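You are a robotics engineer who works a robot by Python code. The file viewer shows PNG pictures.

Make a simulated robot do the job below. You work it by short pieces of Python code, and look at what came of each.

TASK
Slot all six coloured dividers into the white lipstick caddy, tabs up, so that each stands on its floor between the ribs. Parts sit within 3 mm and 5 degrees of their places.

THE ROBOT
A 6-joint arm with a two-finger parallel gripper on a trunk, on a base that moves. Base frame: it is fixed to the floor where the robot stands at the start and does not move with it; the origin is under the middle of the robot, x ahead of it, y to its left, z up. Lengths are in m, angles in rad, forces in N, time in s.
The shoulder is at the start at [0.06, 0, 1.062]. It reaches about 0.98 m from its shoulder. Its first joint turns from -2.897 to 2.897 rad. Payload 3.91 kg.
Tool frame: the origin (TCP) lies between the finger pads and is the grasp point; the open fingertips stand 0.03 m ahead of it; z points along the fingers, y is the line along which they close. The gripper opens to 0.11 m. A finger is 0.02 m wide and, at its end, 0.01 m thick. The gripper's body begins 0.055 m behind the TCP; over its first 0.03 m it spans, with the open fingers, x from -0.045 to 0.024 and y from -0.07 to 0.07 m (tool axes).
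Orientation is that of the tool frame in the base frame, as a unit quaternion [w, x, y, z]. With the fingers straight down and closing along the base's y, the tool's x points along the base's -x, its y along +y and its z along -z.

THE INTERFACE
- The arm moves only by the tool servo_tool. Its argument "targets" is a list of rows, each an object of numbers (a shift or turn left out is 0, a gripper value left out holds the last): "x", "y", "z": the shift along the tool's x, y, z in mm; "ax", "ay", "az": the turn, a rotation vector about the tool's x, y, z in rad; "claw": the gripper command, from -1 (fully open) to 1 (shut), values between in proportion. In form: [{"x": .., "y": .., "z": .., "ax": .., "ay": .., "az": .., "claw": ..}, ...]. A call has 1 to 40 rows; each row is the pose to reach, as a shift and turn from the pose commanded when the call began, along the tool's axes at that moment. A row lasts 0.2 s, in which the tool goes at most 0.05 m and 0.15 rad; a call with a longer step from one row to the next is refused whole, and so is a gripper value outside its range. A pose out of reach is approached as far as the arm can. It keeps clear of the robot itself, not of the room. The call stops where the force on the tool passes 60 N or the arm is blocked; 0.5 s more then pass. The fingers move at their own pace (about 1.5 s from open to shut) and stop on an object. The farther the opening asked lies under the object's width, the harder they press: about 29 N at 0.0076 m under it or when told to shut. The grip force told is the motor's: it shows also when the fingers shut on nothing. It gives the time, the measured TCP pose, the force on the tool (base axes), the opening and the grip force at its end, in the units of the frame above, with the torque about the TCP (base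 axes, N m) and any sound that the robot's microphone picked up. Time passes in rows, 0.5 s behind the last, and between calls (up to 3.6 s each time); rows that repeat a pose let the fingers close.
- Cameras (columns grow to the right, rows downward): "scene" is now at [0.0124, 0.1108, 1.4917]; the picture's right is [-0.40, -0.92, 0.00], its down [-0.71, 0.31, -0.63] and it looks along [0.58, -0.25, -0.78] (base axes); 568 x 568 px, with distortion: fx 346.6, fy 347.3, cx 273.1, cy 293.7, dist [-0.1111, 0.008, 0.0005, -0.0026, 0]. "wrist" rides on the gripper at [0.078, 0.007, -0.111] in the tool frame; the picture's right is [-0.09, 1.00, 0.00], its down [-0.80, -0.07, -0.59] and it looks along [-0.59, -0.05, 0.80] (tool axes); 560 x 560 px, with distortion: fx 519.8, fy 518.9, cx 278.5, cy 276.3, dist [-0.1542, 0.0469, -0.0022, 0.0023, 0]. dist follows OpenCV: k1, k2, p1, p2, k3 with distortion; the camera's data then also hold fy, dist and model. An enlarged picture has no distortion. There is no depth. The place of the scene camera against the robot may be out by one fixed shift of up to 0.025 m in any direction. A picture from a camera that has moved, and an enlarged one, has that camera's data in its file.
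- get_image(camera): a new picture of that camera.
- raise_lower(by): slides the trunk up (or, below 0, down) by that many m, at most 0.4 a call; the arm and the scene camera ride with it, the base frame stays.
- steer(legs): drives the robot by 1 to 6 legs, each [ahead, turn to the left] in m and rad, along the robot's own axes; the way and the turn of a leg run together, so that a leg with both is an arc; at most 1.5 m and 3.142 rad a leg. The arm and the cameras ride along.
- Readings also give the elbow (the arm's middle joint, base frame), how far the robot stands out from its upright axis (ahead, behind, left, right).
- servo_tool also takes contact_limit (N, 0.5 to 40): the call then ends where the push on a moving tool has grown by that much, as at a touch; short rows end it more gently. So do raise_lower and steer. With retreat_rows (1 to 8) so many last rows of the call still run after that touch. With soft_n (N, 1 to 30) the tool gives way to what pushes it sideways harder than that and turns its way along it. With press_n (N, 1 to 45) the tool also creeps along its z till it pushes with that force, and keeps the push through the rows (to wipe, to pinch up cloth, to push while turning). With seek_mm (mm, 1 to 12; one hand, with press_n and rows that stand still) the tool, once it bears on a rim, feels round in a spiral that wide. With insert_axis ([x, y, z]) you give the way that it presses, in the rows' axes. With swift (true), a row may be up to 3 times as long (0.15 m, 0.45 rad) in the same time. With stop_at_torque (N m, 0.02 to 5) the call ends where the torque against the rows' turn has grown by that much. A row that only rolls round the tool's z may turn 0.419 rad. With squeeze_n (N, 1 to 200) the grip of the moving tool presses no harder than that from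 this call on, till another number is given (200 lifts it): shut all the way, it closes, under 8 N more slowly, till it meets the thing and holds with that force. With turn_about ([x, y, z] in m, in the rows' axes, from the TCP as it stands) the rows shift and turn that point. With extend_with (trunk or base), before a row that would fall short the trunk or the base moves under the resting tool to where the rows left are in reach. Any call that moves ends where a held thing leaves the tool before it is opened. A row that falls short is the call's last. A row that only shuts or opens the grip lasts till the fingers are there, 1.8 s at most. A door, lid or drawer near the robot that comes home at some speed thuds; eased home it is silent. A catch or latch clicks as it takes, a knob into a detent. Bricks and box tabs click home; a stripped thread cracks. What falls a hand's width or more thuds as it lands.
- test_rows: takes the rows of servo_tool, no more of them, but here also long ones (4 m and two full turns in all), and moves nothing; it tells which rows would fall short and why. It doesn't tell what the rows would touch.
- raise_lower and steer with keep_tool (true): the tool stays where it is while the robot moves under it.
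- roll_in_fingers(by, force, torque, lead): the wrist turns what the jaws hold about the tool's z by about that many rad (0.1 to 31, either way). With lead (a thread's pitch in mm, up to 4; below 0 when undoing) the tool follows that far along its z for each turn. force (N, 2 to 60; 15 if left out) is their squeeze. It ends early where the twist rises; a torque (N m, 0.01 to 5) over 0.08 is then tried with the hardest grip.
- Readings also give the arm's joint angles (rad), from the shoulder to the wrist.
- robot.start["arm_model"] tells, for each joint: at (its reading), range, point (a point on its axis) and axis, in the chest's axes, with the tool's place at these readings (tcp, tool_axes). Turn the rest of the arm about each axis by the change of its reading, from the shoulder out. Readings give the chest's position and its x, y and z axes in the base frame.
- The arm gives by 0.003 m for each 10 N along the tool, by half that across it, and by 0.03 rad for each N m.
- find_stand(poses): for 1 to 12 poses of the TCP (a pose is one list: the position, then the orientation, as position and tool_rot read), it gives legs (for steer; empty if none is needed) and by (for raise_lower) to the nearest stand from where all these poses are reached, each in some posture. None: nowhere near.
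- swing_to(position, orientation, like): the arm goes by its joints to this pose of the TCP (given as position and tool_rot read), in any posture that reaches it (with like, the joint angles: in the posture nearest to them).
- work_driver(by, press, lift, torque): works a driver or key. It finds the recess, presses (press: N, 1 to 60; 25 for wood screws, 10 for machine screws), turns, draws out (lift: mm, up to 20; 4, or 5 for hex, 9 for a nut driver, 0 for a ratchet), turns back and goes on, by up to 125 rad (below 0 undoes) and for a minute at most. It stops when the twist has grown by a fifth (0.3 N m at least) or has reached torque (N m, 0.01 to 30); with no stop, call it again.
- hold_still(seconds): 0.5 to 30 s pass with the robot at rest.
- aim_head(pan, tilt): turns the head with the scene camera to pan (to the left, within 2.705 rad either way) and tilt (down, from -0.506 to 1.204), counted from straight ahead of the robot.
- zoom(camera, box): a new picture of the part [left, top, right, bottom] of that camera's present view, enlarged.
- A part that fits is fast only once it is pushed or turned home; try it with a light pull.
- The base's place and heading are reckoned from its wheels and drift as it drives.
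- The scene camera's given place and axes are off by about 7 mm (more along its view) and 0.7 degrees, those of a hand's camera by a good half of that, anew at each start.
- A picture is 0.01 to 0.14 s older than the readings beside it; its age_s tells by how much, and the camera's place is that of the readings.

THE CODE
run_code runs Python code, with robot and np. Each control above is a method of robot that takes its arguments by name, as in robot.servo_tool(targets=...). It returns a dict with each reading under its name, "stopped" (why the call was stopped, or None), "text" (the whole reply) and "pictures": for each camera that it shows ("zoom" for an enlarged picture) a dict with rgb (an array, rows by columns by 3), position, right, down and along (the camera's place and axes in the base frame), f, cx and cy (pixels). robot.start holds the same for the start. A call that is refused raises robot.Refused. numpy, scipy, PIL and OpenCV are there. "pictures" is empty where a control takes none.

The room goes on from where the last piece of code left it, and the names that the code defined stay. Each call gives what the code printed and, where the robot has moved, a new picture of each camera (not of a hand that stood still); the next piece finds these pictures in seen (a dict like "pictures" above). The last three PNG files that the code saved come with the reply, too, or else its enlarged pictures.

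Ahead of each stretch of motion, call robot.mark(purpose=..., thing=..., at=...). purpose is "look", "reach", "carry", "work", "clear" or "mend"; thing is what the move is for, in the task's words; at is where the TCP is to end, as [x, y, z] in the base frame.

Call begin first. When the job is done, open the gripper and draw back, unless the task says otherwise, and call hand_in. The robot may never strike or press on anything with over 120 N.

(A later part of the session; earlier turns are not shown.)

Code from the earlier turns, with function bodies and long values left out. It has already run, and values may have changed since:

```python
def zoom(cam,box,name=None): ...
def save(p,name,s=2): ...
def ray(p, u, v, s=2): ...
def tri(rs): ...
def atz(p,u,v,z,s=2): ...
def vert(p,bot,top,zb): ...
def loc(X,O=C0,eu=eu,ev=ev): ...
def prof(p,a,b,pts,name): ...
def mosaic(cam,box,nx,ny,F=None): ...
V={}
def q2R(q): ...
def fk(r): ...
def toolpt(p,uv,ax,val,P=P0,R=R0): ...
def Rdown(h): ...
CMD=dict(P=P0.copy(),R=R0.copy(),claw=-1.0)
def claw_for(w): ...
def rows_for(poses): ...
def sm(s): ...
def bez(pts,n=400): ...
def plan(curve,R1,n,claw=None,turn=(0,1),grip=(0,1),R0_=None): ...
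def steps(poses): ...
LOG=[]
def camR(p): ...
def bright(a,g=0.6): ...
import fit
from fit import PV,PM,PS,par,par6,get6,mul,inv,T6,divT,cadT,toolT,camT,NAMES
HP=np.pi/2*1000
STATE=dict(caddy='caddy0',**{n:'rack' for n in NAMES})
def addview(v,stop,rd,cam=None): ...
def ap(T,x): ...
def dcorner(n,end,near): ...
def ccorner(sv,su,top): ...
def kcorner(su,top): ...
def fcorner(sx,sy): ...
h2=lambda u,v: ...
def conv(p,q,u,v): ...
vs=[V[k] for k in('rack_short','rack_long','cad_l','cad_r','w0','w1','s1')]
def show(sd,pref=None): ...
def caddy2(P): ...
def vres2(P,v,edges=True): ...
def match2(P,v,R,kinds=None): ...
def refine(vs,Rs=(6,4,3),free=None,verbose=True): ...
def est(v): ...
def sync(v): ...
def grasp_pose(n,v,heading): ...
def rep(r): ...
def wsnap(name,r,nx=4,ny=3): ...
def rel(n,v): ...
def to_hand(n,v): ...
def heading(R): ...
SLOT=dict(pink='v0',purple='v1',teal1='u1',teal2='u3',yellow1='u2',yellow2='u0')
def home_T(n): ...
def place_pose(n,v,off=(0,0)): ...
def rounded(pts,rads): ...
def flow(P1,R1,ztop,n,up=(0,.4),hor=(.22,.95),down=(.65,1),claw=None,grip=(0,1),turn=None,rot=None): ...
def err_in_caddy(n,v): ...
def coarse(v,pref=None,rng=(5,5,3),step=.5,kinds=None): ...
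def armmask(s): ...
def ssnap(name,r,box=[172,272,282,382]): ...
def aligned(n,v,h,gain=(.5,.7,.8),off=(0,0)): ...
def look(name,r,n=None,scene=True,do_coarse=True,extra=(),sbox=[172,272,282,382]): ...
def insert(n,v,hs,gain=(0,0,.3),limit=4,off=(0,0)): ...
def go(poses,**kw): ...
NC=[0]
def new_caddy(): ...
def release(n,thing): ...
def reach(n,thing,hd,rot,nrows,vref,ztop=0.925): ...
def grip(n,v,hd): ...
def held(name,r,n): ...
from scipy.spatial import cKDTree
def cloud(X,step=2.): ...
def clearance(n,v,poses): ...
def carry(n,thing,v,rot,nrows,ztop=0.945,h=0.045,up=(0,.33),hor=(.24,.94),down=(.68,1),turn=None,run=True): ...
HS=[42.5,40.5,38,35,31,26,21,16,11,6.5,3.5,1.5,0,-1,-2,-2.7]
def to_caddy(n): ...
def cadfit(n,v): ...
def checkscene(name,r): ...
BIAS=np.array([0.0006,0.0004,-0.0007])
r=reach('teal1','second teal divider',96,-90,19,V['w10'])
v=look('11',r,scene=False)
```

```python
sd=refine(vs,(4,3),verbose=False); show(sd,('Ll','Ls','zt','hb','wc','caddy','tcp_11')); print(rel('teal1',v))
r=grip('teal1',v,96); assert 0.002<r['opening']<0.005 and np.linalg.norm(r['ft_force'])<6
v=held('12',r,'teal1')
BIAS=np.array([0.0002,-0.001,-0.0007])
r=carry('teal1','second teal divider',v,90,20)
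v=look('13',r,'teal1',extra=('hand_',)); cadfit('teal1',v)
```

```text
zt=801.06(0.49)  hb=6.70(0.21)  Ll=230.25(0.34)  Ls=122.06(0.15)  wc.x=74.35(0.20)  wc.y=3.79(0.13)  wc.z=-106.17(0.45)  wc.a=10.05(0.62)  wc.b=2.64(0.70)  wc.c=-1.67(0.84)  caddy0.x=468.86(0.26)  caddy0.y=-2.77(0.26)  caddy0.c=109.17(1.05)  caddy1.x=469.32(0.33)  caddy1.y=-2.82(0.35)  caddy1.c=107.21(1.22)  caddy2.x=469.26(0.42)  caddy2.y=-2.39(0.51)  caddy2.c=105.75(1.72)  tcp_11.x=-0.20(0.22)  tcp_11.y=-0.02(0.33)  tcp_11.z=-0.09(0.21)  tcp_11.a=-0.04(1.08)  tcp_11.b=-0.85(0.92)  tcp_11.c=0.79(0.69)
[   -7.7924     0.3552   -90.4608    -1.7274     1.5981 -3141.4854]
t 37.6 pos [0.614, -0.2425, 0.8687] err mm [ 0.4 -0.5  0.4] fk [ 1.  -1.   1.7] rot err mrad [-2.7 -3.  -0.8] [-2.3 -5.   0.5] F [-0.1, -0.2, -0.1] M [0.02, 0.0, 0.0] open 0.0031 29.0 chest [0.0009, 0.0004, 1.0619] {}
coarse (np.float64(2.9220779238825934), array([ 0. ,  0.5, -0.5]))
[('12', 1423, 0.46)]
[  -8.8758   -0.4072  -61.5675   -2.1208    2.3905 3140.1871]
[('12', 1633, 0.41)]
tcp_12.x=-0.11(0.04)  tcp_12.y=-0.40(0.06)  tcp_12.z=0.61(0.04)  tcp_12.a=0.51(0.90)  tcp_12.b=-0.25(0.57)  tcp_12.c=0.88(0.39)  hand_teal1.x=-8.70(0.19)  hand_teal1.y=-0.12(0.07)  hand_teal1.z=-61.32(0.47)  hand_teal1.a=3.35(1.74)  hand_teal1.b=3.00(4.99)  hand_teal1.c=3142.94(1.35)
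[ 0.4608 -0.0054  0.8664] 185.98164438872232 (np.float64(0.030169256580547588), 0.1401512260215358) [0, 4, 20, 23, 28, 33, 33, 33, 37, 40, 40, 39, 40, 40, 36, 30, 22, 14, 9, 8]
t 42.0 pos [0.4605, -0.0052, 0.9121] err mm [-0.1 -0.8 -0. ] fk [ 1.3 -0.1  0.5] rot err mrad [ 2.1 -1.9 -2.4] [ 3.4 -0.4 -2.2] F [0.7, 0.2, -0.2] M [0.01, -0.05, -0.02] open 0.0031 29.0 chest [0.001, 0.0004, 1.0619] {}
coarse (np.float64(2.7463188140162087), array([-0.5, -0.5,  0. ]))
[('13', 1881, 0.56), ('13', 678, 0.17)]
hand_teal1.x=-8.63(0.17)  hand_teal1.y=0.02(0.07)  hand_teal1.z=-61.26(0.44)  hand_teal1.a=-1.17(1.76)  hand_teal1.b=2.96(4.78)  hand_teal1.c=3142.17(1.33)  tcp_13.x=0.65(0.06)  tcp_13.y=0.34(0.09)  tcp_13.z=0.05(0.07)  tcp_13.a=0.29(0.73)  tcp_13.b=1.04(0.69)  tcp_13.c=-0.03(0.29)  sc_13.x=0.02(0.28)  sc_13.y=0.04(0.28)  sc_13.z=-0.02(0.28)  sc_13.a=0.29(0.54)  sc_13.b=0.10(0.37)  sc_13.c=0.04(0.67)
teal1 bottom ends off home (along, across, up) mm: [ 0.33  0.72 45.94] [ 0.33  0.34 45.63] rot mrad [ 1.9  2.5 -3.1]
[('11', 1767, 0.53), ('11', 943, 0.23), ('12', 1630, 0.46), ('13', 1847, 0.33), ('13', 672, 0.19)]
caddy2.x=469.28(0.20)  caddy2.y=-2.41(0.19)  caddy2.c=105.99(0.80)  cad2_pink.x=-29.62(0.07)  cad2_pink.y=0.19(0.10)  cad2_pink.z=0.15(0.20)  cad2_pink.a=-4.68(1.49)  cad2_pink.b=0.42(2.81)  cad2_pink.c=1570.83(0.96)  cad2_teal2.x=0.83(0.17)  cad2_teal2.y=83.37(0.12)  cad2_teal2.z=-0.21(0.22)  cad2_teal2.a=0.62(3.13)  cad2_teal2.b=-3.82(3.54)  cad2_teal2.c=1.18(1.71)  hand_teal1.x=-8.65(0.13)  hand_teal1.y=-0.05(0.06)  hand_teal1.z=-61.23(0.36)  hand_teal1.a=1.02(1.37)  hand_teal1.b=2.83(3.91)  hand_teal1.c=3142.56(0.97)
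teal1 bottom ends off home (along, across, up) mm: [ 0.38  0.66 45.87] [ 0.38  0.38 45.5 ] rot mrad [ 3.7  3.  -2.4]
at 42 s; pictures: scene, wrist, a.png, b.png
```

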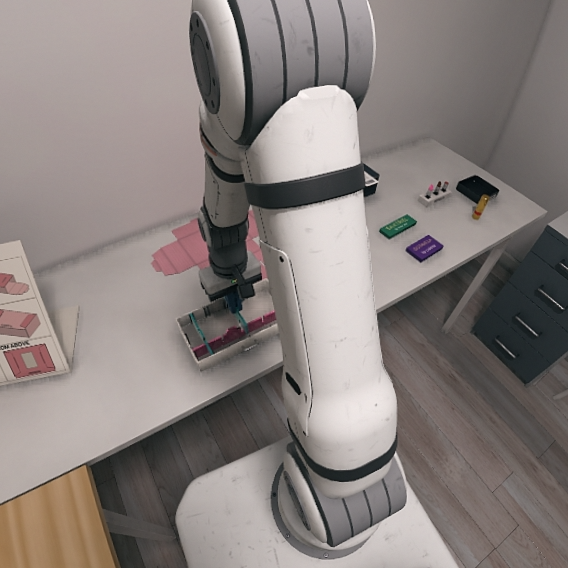

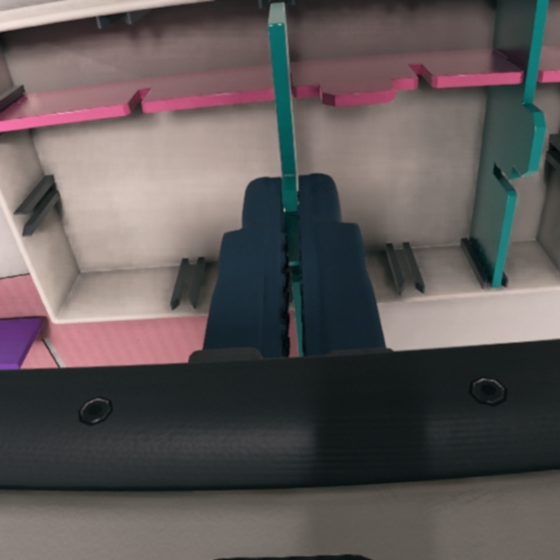

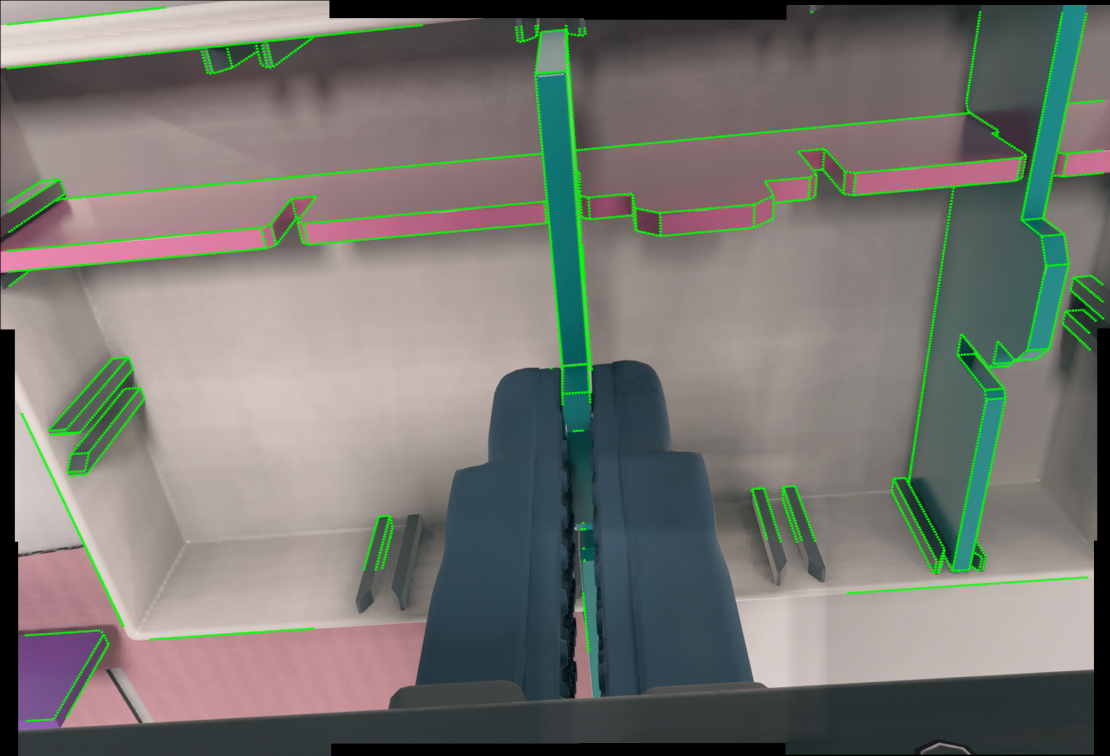

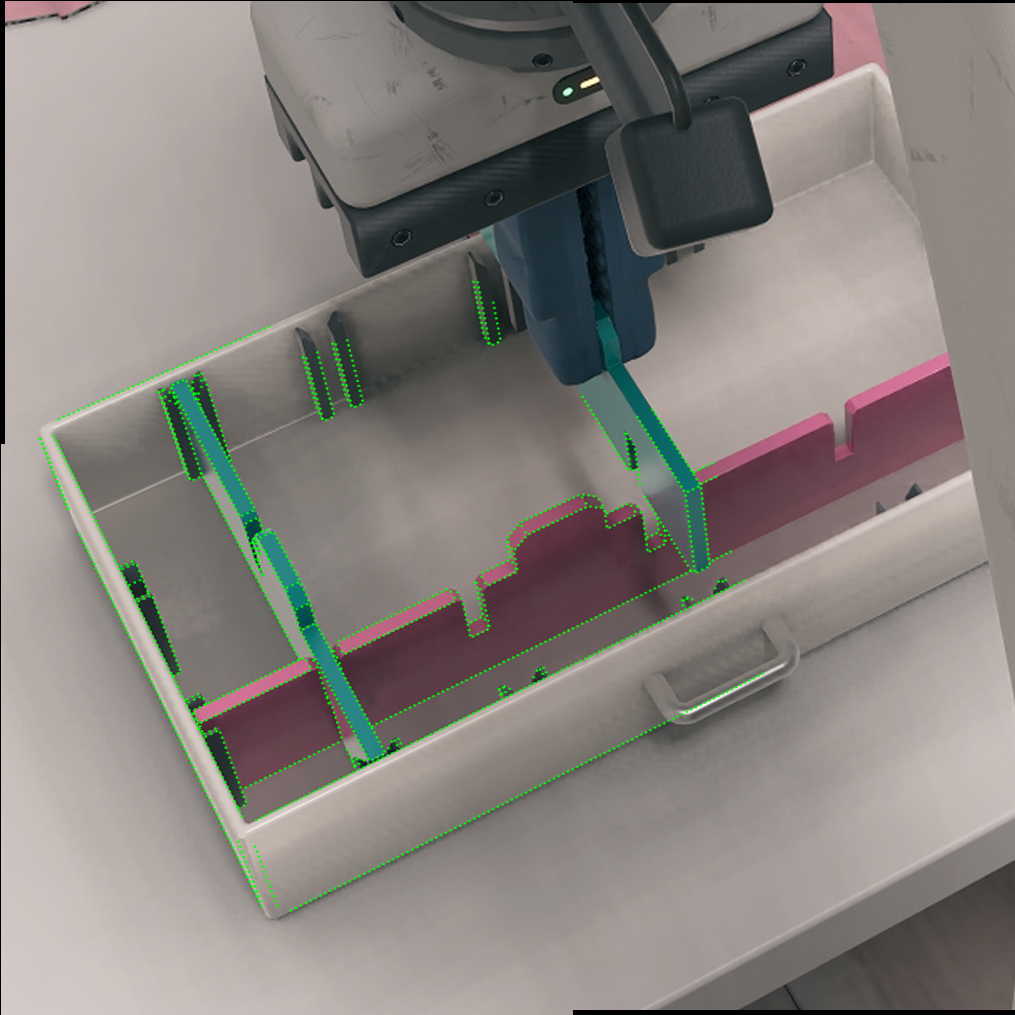

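```python
r=insert('teal1',v,HS,off=(0.25,0.1))
v=look('14',r,'teal1'); vs[:]=[x for x in vs if x['stop']!='14']
```

```text
STOPPED stopped in row 14: the force on the tool changed by as much as was asked; the commanded pose now lies on the row's line, as far along as the tool got
t 45.3 pos [0.4608, -0.005, 0.8668] err mm [ 0.3 -0.2  0. ] fk [1.6 0.3 0.6] rot err mrad [ 2.2 -3.9 -3.1] [ 3.4 -3.7 -3.2] F [-1.1, -0.7, 0.6] M [0.0, -0.05, 0.02] open 0.0031 28.9 chest [0.0007, 0.0004, 1.0619] {}
coarse (np.float64(2.653287730107166), array([ 0. ,  0. , -0.5]))
[('14', 1514, 0.32), ('14', 554, 0.18)]
tcp_14.x=0.24(0.03)  tcp_14.y=-0.11(0.04)  tcp_14.z=0.15(0.06)  tcp_14.a=-0.53(0.75)  tcp_14.b=2.38(0.66)  tcp_14.c=-0.19(0.26)  sc_14.x=-0.03(0.28)  sc_14.y=0.01(0.28)  sc_14.z=-0.00(0.29)  sc_14.a=0.17(0.56)  sc_14.b=0.38(0.37)  sc_14.c=0.09(0.70)
teal1 bottom ends off home (along, across, up) mm: [0.28 0.53 0.7 ] [0.28 0.13 0.56] rot mrad [ 3.1  1.2 -3.2]
at 45 s; pictures: scene, wrist, a.png, b.png
```

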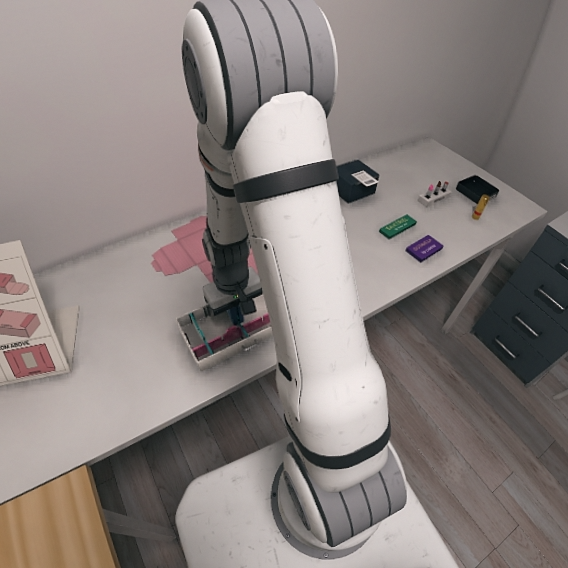

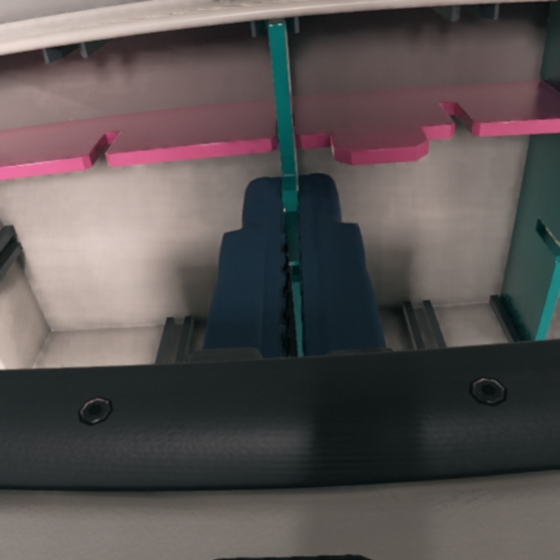

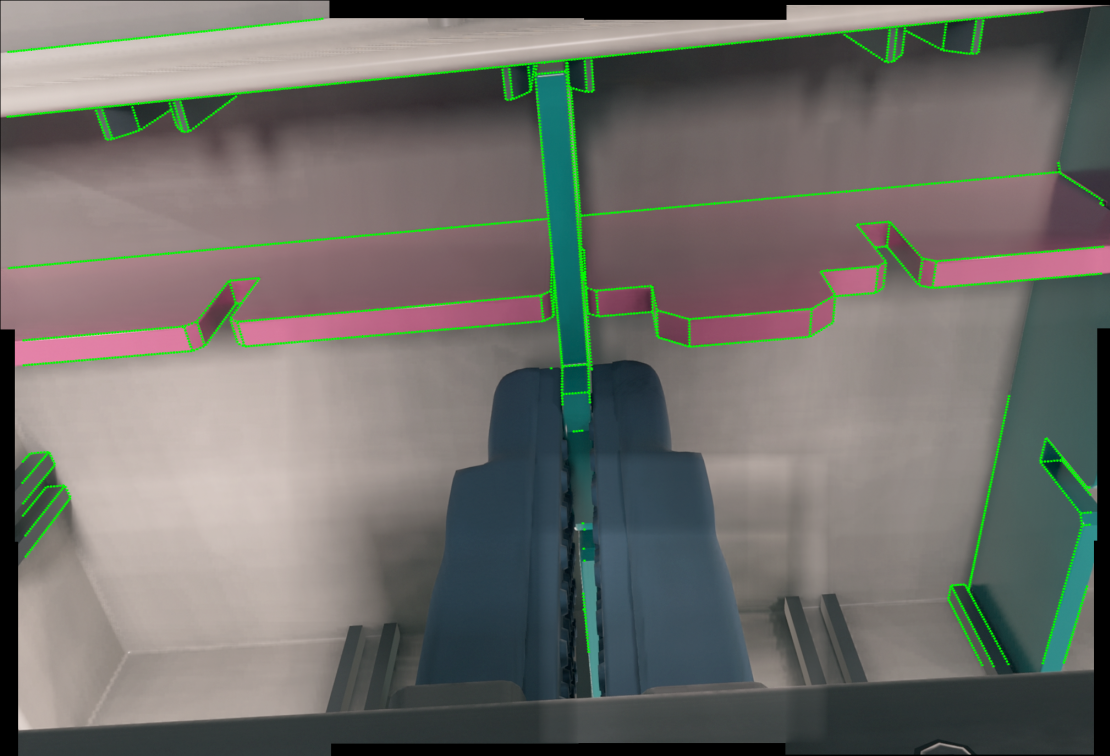

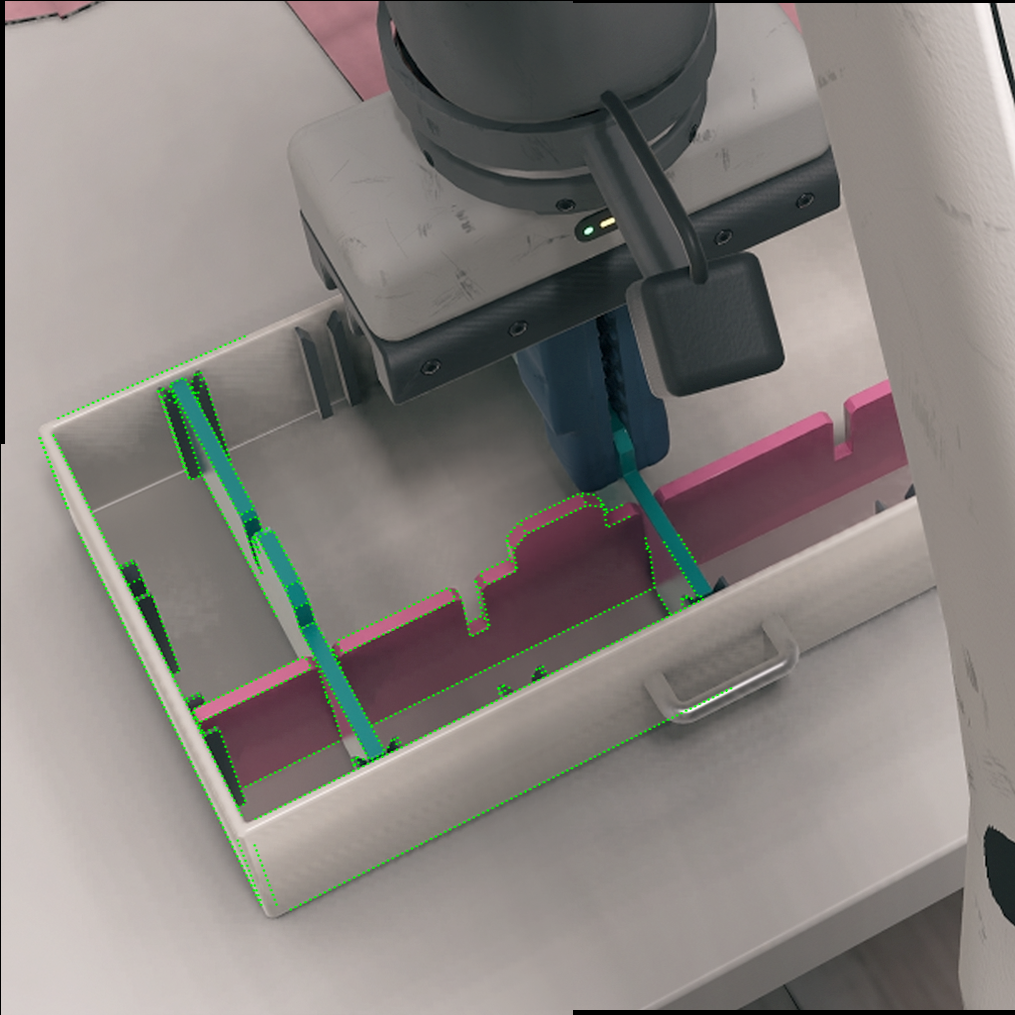

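```python
r=release('teal1','second teal divider')
assert 0.011<r['opening']<0.02
BIAS=np.array([0.0007,-0.0004,0.0])
r=reach('purple','purple divider',96,-90,18,V['w14'],ztop=0.92)
v=look('15',r,scene=False); print(rel('purple',v)); checkscene('15',r)
```

```text
t 45.9 pos [0.461, -0.0049, 0.8666] err mm [ 0.5 -0.1 -0.2] fk [1.6 0.3 0.6] rot err mrad [ 2.2 -3.9 -3.1] [ 3.4 -3.6 -3.2] F [0.7, 0.4, 0.9] M [0.01, 0.04, -0.02] open 0.0159 0.0 chest [0.0008, 0.0004, 1.0619] {'mean force': [-0.63, 0.05, 0.07]}
[ 0.59   -0.2766  0.869 ] (np.float64(0.03330399166452975), 0.14548419752059055)
t 49.9 pos [0.5881, -0.2781, 0.8976] err mm [-1.2 -1.9  0.6] fk [-0.1 -0.9  1. ] rot err mrad [ 1.5 -1.3  0. ] [ 3.4 -1.2  0.9] F [-0.6, 0.1, 0.0] M [-0.02, 0.01, 0.01] open 0.0159 0.1 chest [0.0009, 0.0004, 1.0619] {}
coarse (np.float64(3.0729022201746994), array([-0.5, -1. ,  0. ]))
[('15', 1251, 0.59)]
tcp_15.x=0.70(0.07)  tcp_15.y=0.85(0.12)  tcp_15.z=-0.06(0.07)  tcp_15.a=0.43(1.16)  tcp_15.b=0.23(0.78)  tcp_15.c=0.21(0.52)
[  22.1962   -1.0906  -89.8465   -2.1279   -2.7675 3140.9092]
[('15', 1056, 0.19)]
caddy3.x=469.52(0.31)  caddy3.y=-2.39(0.36)  caddy3.c=105.86(1.43)  cad3_pink.x=-29.55(0.50)  cad3_pink.y=0.19(0.38)  cad3_pink.z=0.16(0.82)  cad3_pink.a=-7.08(5.96)  cad3_pink.b=0.11(7.09)  cad3_pink.c=1570.47(4.44)  cad3_teal1.x=0.38(0.72)  cad3_teal1.y=-1.76(0.38)  cad3_teal1.z=0.21(0.87)  cad3_teal1.a=-2.74(9.34)  cad3_teal1.b=0.39(9.21)  cad3_teal1.c=-1.47(4.54)  cad3_teal2.x=0.31(0.78)  cad3_teal2.y=83.39(0.26)  cad3_teal2.z=0.18(0.90)  cad3_teal2.a=-0.92(7.48)  cad3_teal2.b=0.91(9.44)  cad3_teal2.c=0.56(4.12)
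at 50 s; pictures: scene, wrist, a.png, b.png
```

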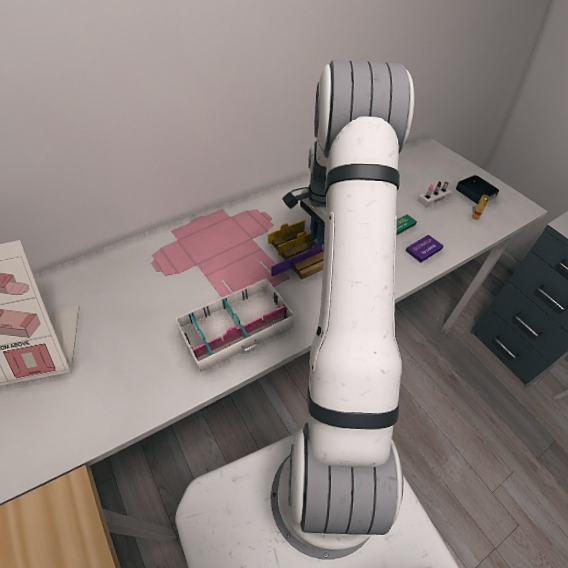

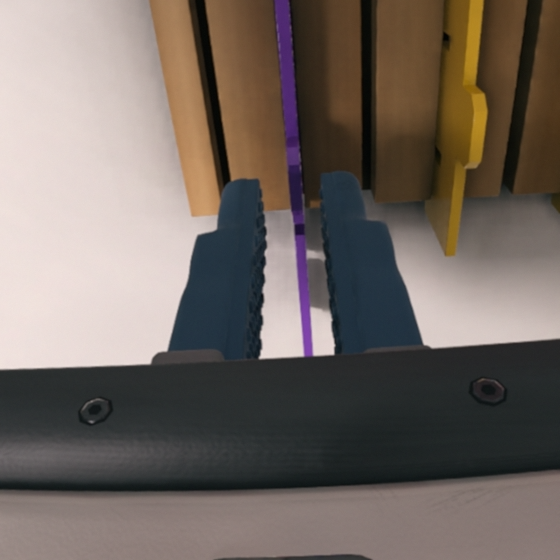

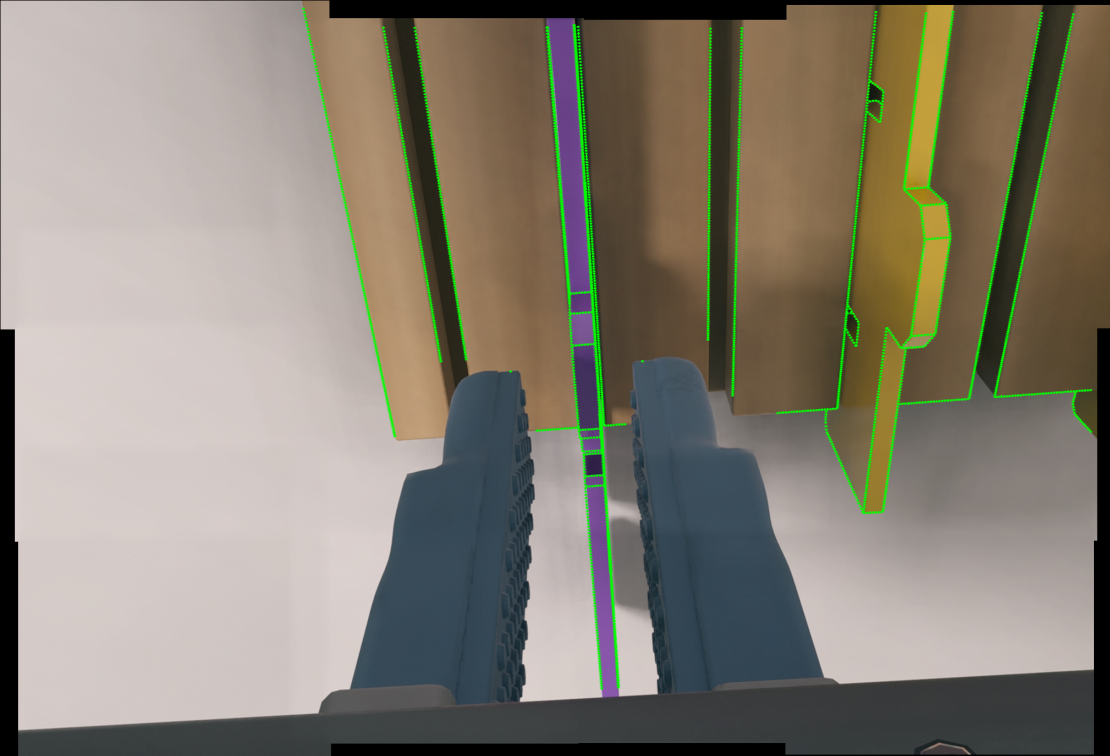

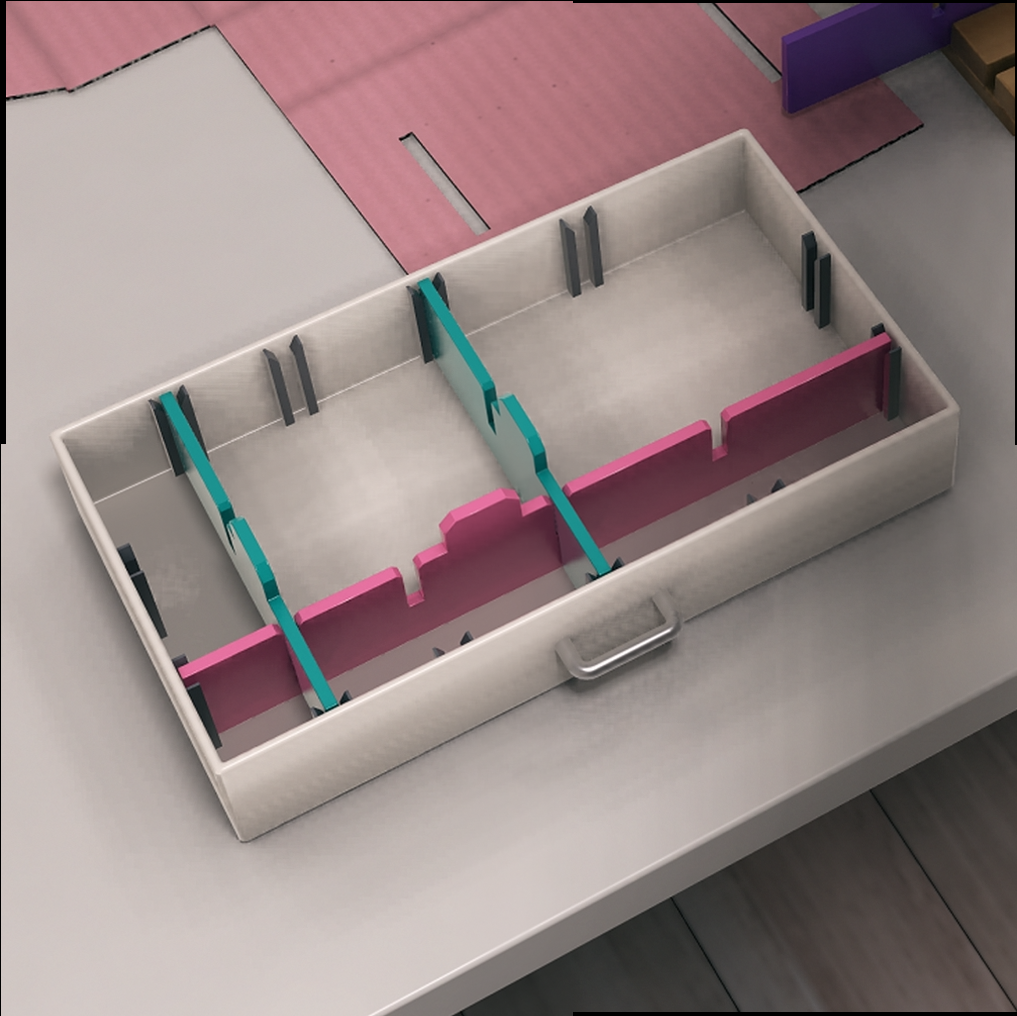

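```python
r=grip('purple',v,96); assert 0.002<r['opening']<0.005 and np.linalg.norm(r['ft_force'])<6
v=held('16',r,'purple')
BIAS=np.array([0.0002,-0.0008,-0.0005])
kw=dict(up=(0,.2),hor=(.14,.88),down=(.8,1),turn=(.13,.9))
poses=carry('purple','purple divider',v,180,35,run=False,**kw)
tr=robot.test_rows(targets=rows_for(poses))['text']; print(tr); assert 'every row is in reach' in tr
r=carry('purple','purple divider',v,180,35,**kw)
v=look('17',r,'purple',extra=('hand_',)); cadfit('purple',v)
```

```text
t 51.8 pos [0.5909, -0.2774, 0.8675] err mm [ 0.5 -1.7 -1. ] fk [ 1.  -0.7 -0.4] rot err mrad [1.3 1.5 1.7] [ 3.7 -0.2  2. ] F [-1.0, -0.8, 0.3] M [0.02, 0.02, -0.02] open 0.0031 29.2 chest [0.0009, 0.0004, 1.0619] {}
coarse (np.float64(2.730980510224973), array([ 0. ,  1. , -0.5]))
[('16', 948, 0.45)]
[  22.7566    0.7213  -60.2965   -0.5551   -3.5358 3140.5387]
[('16', 1254, 0.51)]
tcp_16.x=-0.19(0.05)  tcp_16.y=0.86(0.10)  tcp_16.z=0.47(0.05)  tcp_16.a=0.85(1.08)  tcp_16.b=0.09(0.79)  tcp_16.c=-0.46(0.57)  hand_purple.x=22.77(0.49)  hand_purple.y=0.09(0.18)  hand_purple.z=-60.15(0.60)  hand_purple.a=0.31(4.85)  hand_purple.b=-3.01(7.84)  hand_purple.c=3142.21(1.42)
[0.479  0.0215 0.8653] 276.029940657589 (np.float64(0.018407916406543826), 0.1457530155859566) [0, 4, 19, 35, 46, 50, 49, 45, 43, 42, 41, 33, 28, 32, 41, 41, 41, 42, 41, 41, 41, 41, 41, 41, 38, 34, 33, 32, 30, 25, 20, 14, 9, 7, 6]
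would fall short: row 32, 33, 34, 35 (row 32: joint 6 at its end (1 is at the shoulder); short by 0.003 m and 1.606 rad; another posture of the arm reaches the last pose; with extend_with the robot looks for a place from which the rows are in reach)
Traceback (most recent call last):
  File "code30", line 7, in <module>
    tr=robot.test_rows(targets=rows_for(poses))['text']; print(tr); assert 'every row is in reach' in tr
                                                                           ^^^^^^^^^^^^^^^^^^^^^^^^^^^^^
AssertionError
at 52 s; pictures: scene, wrist, a.png
```

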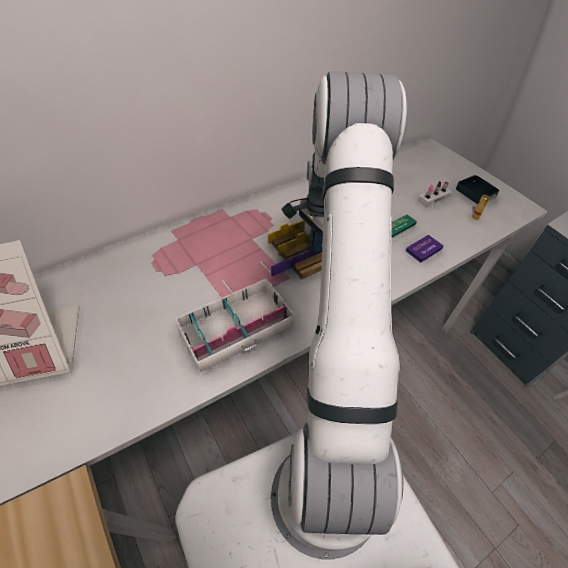

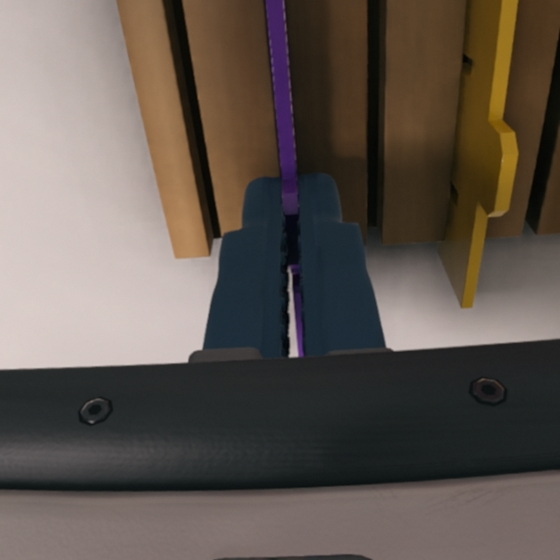

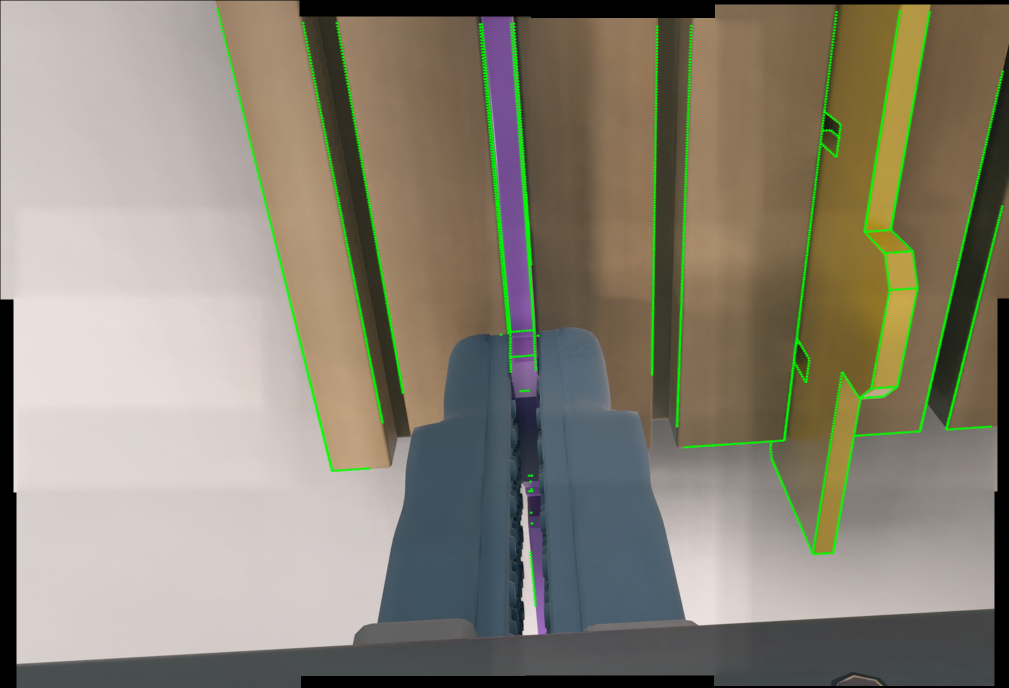

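```python
a=fit.overlay(V['w16'],box=[930,600,1180,1300],s=1.6,g=.45); b=fit.overlay(V['w15'],box=[930,450,1180,1150],s=1.6,g=.45); c=fit.overlay(V['w3'],box=[930,600,1180,1300],s=1.6,g=.45)
save(np.hstack([a,b,c]),'a.png',1)
save(fit.overlay(V['w16'],box=[600,400,2000,1200],s=.9,g=.5),'b.png',1)
print(rows_for(poses)[29:33]); print(LOG[-1]['text'])
```

```text
[{'x': 307.1605, 'y': -79.73882, 'z': -69.66903, 'ax': 0.0, 'ay': -0.0, 'az': -3.11201}, {'x': 308.02397, 'y': -79.96298, 'z': -62.98004, 'ax': 0.0, 'ay': -0.0, 'az': -3.13905}, {'x': 308.02397, 'y': -79.96298, 'z': -55.69203, 'ax': -0.0, 'ay': 0.0, 'az': 3.14075}, {'x': 308.02397, 'y': -79.96298, 'z': -49.00304, 'ax': -0.0, 'ay': 0.0, 'az': 3.14075}]
t: 51.8
position: [0.5909, -0.2774, 0.8675]
tool_rot: [-0.001, 0.669, 0.744, 0.0]
ft_force: [-1.0, -0.8, 0.3]
wrist_torque: [0.02, 0.02, -0.02]
opening: 0.0031
grasp_force: 29.2
joint angles: [0.482, 0.803, 0.0, 1.569, 0.005, 0.771, 0.979]
elbow: [0.3397, -0.142, 1.3126]
joints allow a turn about the tool's z of: [1.92, -4.014]
trunk travel left (down, up): [-0.487, 0.123]
robot x, y, heading: [-0.0018, -0.0028, 0.002]
stands out: [0.649, 0.26, 0.263, 0.332]
chest position: [0.0009, 0.0004, 1.0619]
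chest axes: [[1.0, 0.0, -0.0002], [0.0, 1.0, 0.0], [0.0002, 0.0, 1.0]]
head pan, tilt: [-0.415, 0.888]
at 52 s; pictures: a.png, b.png
```

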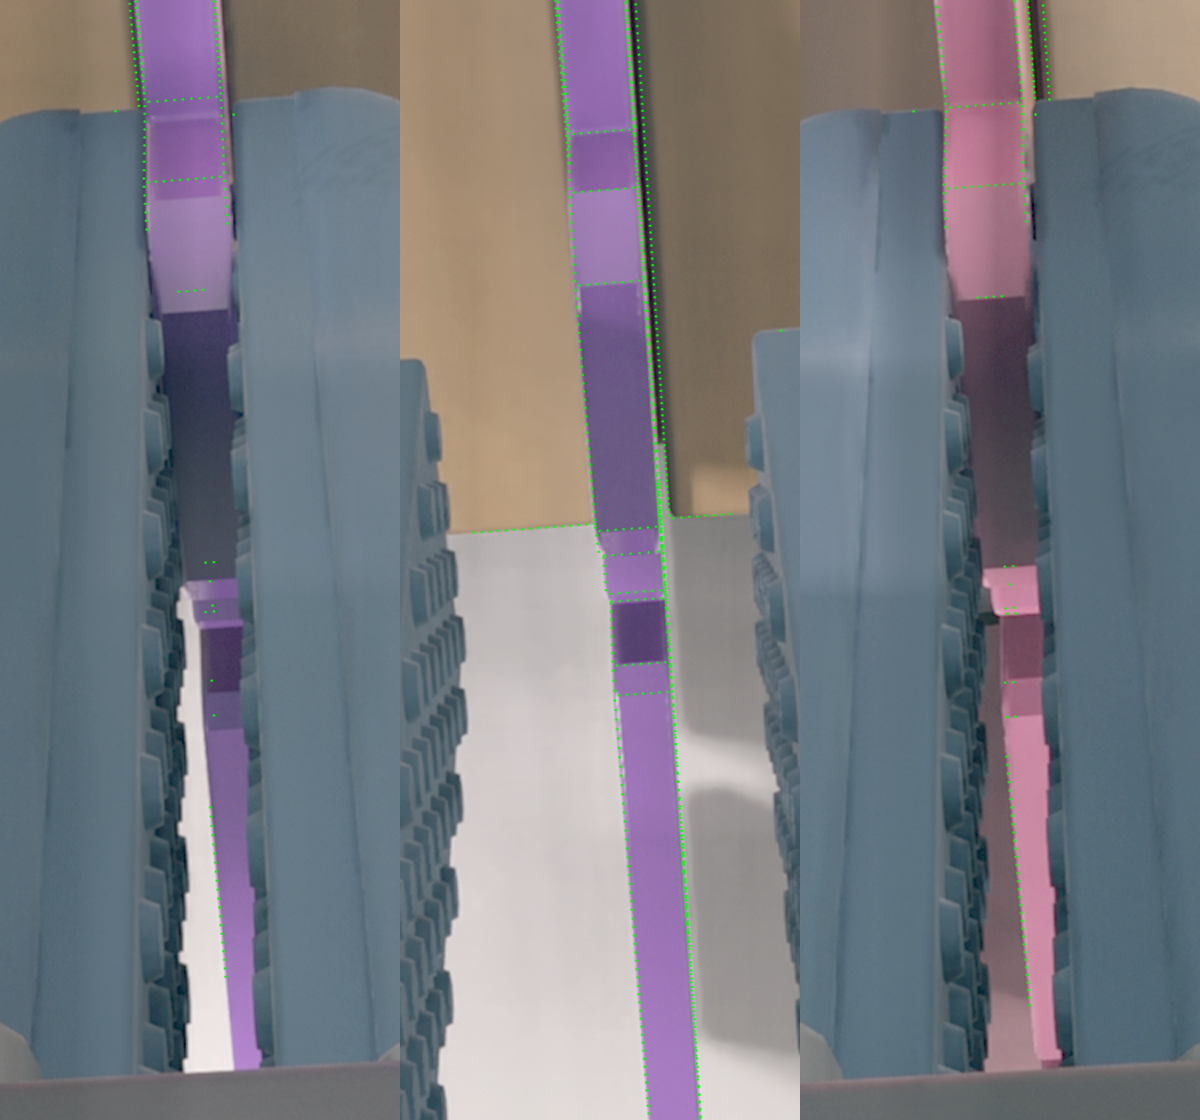

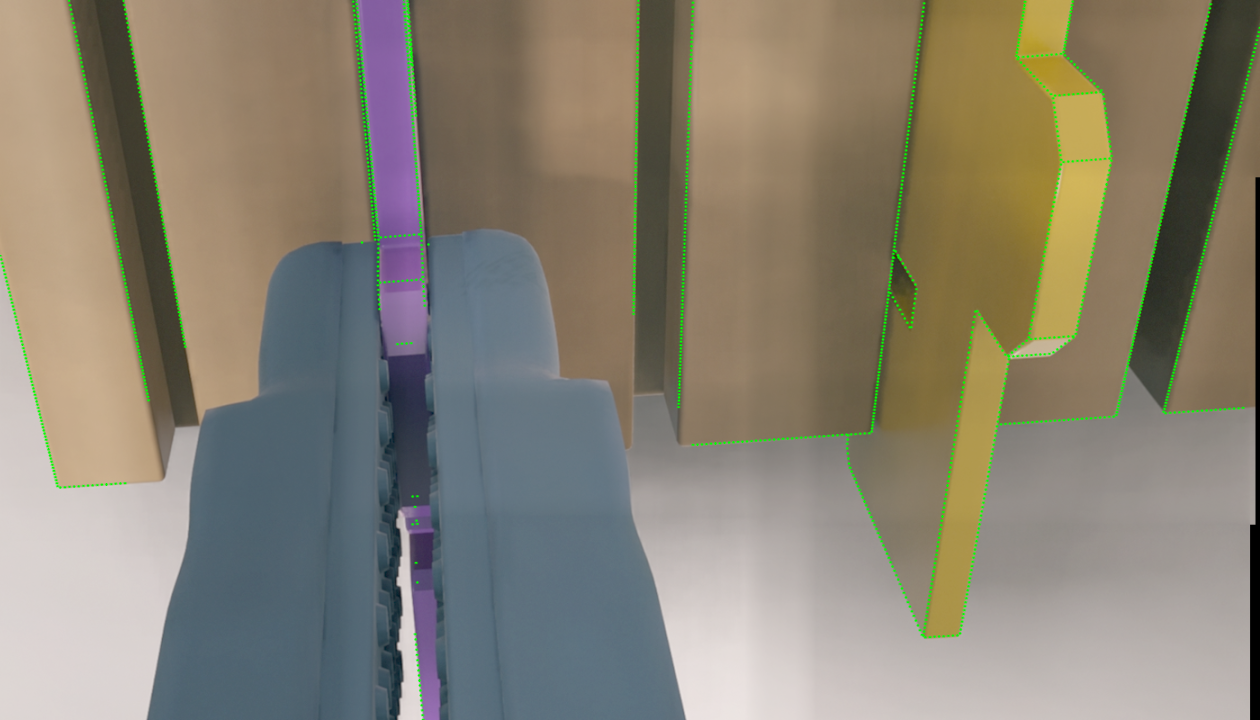

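```python
_rows_for=rows_for
def rows_for(poses):
    rows=_rows_for(poses); prev=np.zeros(3)
    for row in rows:
        a=np.array([row['ax'],row['ay'],row['az']]); m=np.linalg.norm(a)
        if m>2 and a@prev<0: a=a/m*(m-2*np.pi)
        row['ax'],row['ay'],row['az']=[round(float(x),5) for x in a]; prev=a
    return rows
v=V['w16']; PV['hand_purple.x']-=1.0; PM['hand_purple.x']-=1.0; PS['hand_purple.z']=1; PS['hand_purple.b']=15
sd=refine([v],(8,4,3),free=lambda k:k.startswith(('tcp_','hand_'))); show(sd)
poses=carry('purple','purple divider',v,180,35,run=False,**kw)
tr=robot.test_rows(targets=rows_for(poses))['text']; print(tr); assert 'every row is in reach' in tr
r=carry('purple','purple divider',v,180,35,**kw)
vs[:]=[x for x in vs if x['stop']!='16']
v=look('17',r,'purple',extra=('hand_',)); cadfit('purple',v)
```

```text
[('16', 1259, 0.51)]
tcp_16.x=-0.20(0.05)  tcp_16.y=0.89(0.10)  tcp_16.z=0.47(0.05)  tcp_16.a=0.75(1.08)  tcp_16.b=0.05(0.79)  tcp_16.c=-0.51(0.57)  hand_purple.x=21.76(0.49)  hand_purple.y=0.06(0.18)  hand_purple.z=-59.93(0.70)  hand_purple.a=0.79(4.88)  hand_purple.b=-3.03(10.29)  hand_purple.c=3142.09(1.44)
[0.4791 0.0205 0.865 ] 276.03675704983993 (np.float64(0.018351402460578915), 0.14575853360487556) [0, 4, 19, 35, 46, 51, 50, 46, 43, 42, 42, 33, 28, 32, 41, 41, 42, 42, 41, 41, 41, 41, 41, 41, 39, 35, 33, 32, 30, 26, 20, 14, 9, 7, 6]
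every row is in reach
[0.4791 0.0205 0.865 ] 276.03675704983993 (np.float64(0.018351402460578915), 0.14575853360487556) [0, 4, 19, 35, 46, 51, 50, 46, 43, 42, 42, 33, 28, 32, 41, 41, 42, 42, 41, 41, 41, 41, 41, 41, 39, 35, 33, 32, 30, 26, 20, 14, 9, 7, 6]
t 59.3 pos [0.479, 0.0223, 0.909] err mm [ 0.1  1.  -1.5] fk [ 0.2  0.8 -0.3] rot err mrad [ 1.6 -4.2 -3.5] [ 0.1 -2.6 -0.9] F [-1.2, 0.2, -0.5] M [-0.01, -0.01, 0.03] open 0.0031 28.6 chest [0.0008, 0.0004, 1.0619] {}
coarse (np.float64(2.696237146672914), array([ 0. ,  1. , -1.5]))
[('17', 1719, 0.49), ('17', 655, 0.19)]
hand_purple.x=21.91(0.29)  hand_purple.y=-0.02(0.06)  hand_purple.z=-59.82(0.33)  hand_purple.a=1.09(1.61)  hand_purple.b=-3.12(4.72)  hand_purple.c=3141.07(1.46)  tcp_17.x=-0.24(0.09)  tcp_17.y=-0.59(0.08)  tcp_17.z=0.99(0.07)  tcp_17.a=-2.50(0.87)  tcp_17.b=-0.80(0.95)  tcp_17.c=0.13(0.40)  sc_17.x=0.04(0.28)  sc_17.y=0.02(0.28)  sc_17.z=-0.02(0.29)  sc_17.a=0.24(0.55)  sc_17.b=0.03(0.37)  sc_17.c=0.04(0.71)
purple bottom ends off home (along, across, up) mm: [ 0.96  0.46 44.98] [ 0.96 -0.24 45.23] rot mrad [-2.9 -1.1 -3.1]
[('15', 1251, 0.59), ('15', 1038, 0.22), ('17', 1696, 0.26), ('17', 646, 0.24)]
caddy3.x=469.48(0.25)  caddy3.y=-2.10(0.28)  caddy3.c=105.95(0.91)  cad3_pink.x=-29.51(0.06)  cad3_pink.y=0.20(0.13)  cad3_pink.z=0.02(0.14)  cad3_pink.a=-4.81(1.91)  cad3_pink.b=-0.05(2.23)  cad3_pink.c=1570.63(0.91)  cad3_teal1.x=0.43(0.18)  cad3_teal1.y=-1.81(0.10)  cad3_teal1.z=-0.19(0.28)  cad3_teal1.a=0.84(2.28)  cad3_teal1.b=1.63(4.68)  cad3_teal1.c=-2.19(1.50)  cad3_teal2.x=0.56(0.31)  cad3_teal2.y=83.44(0.15)  cad3_teal2.z=-0.02(0.39)  cad3_teal2.a=2.53(4.38)  cad3_teal2.b=-1.84(7.30)  cad3_teal2.c=0.54(2.79)  hand_purple.x=21.90(0.27)  hand_purple.y=-0.02(0.06)  hand_purple.z=-59.87(0.32)  hand_purple.a=1.07(1.63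)  hand_purple.b=-1.59(4.67)  hand_purple.c=3140.99(1.44)
purple bottom ends off home (along, across, up) mm: [ 0.79  0.41 44.82] [ 0.79 -0.36 45.05] rot mrad [-1.5 -1.  -3.3]
at 59 s; pictures: scene, wrist, a.png, b.png
```

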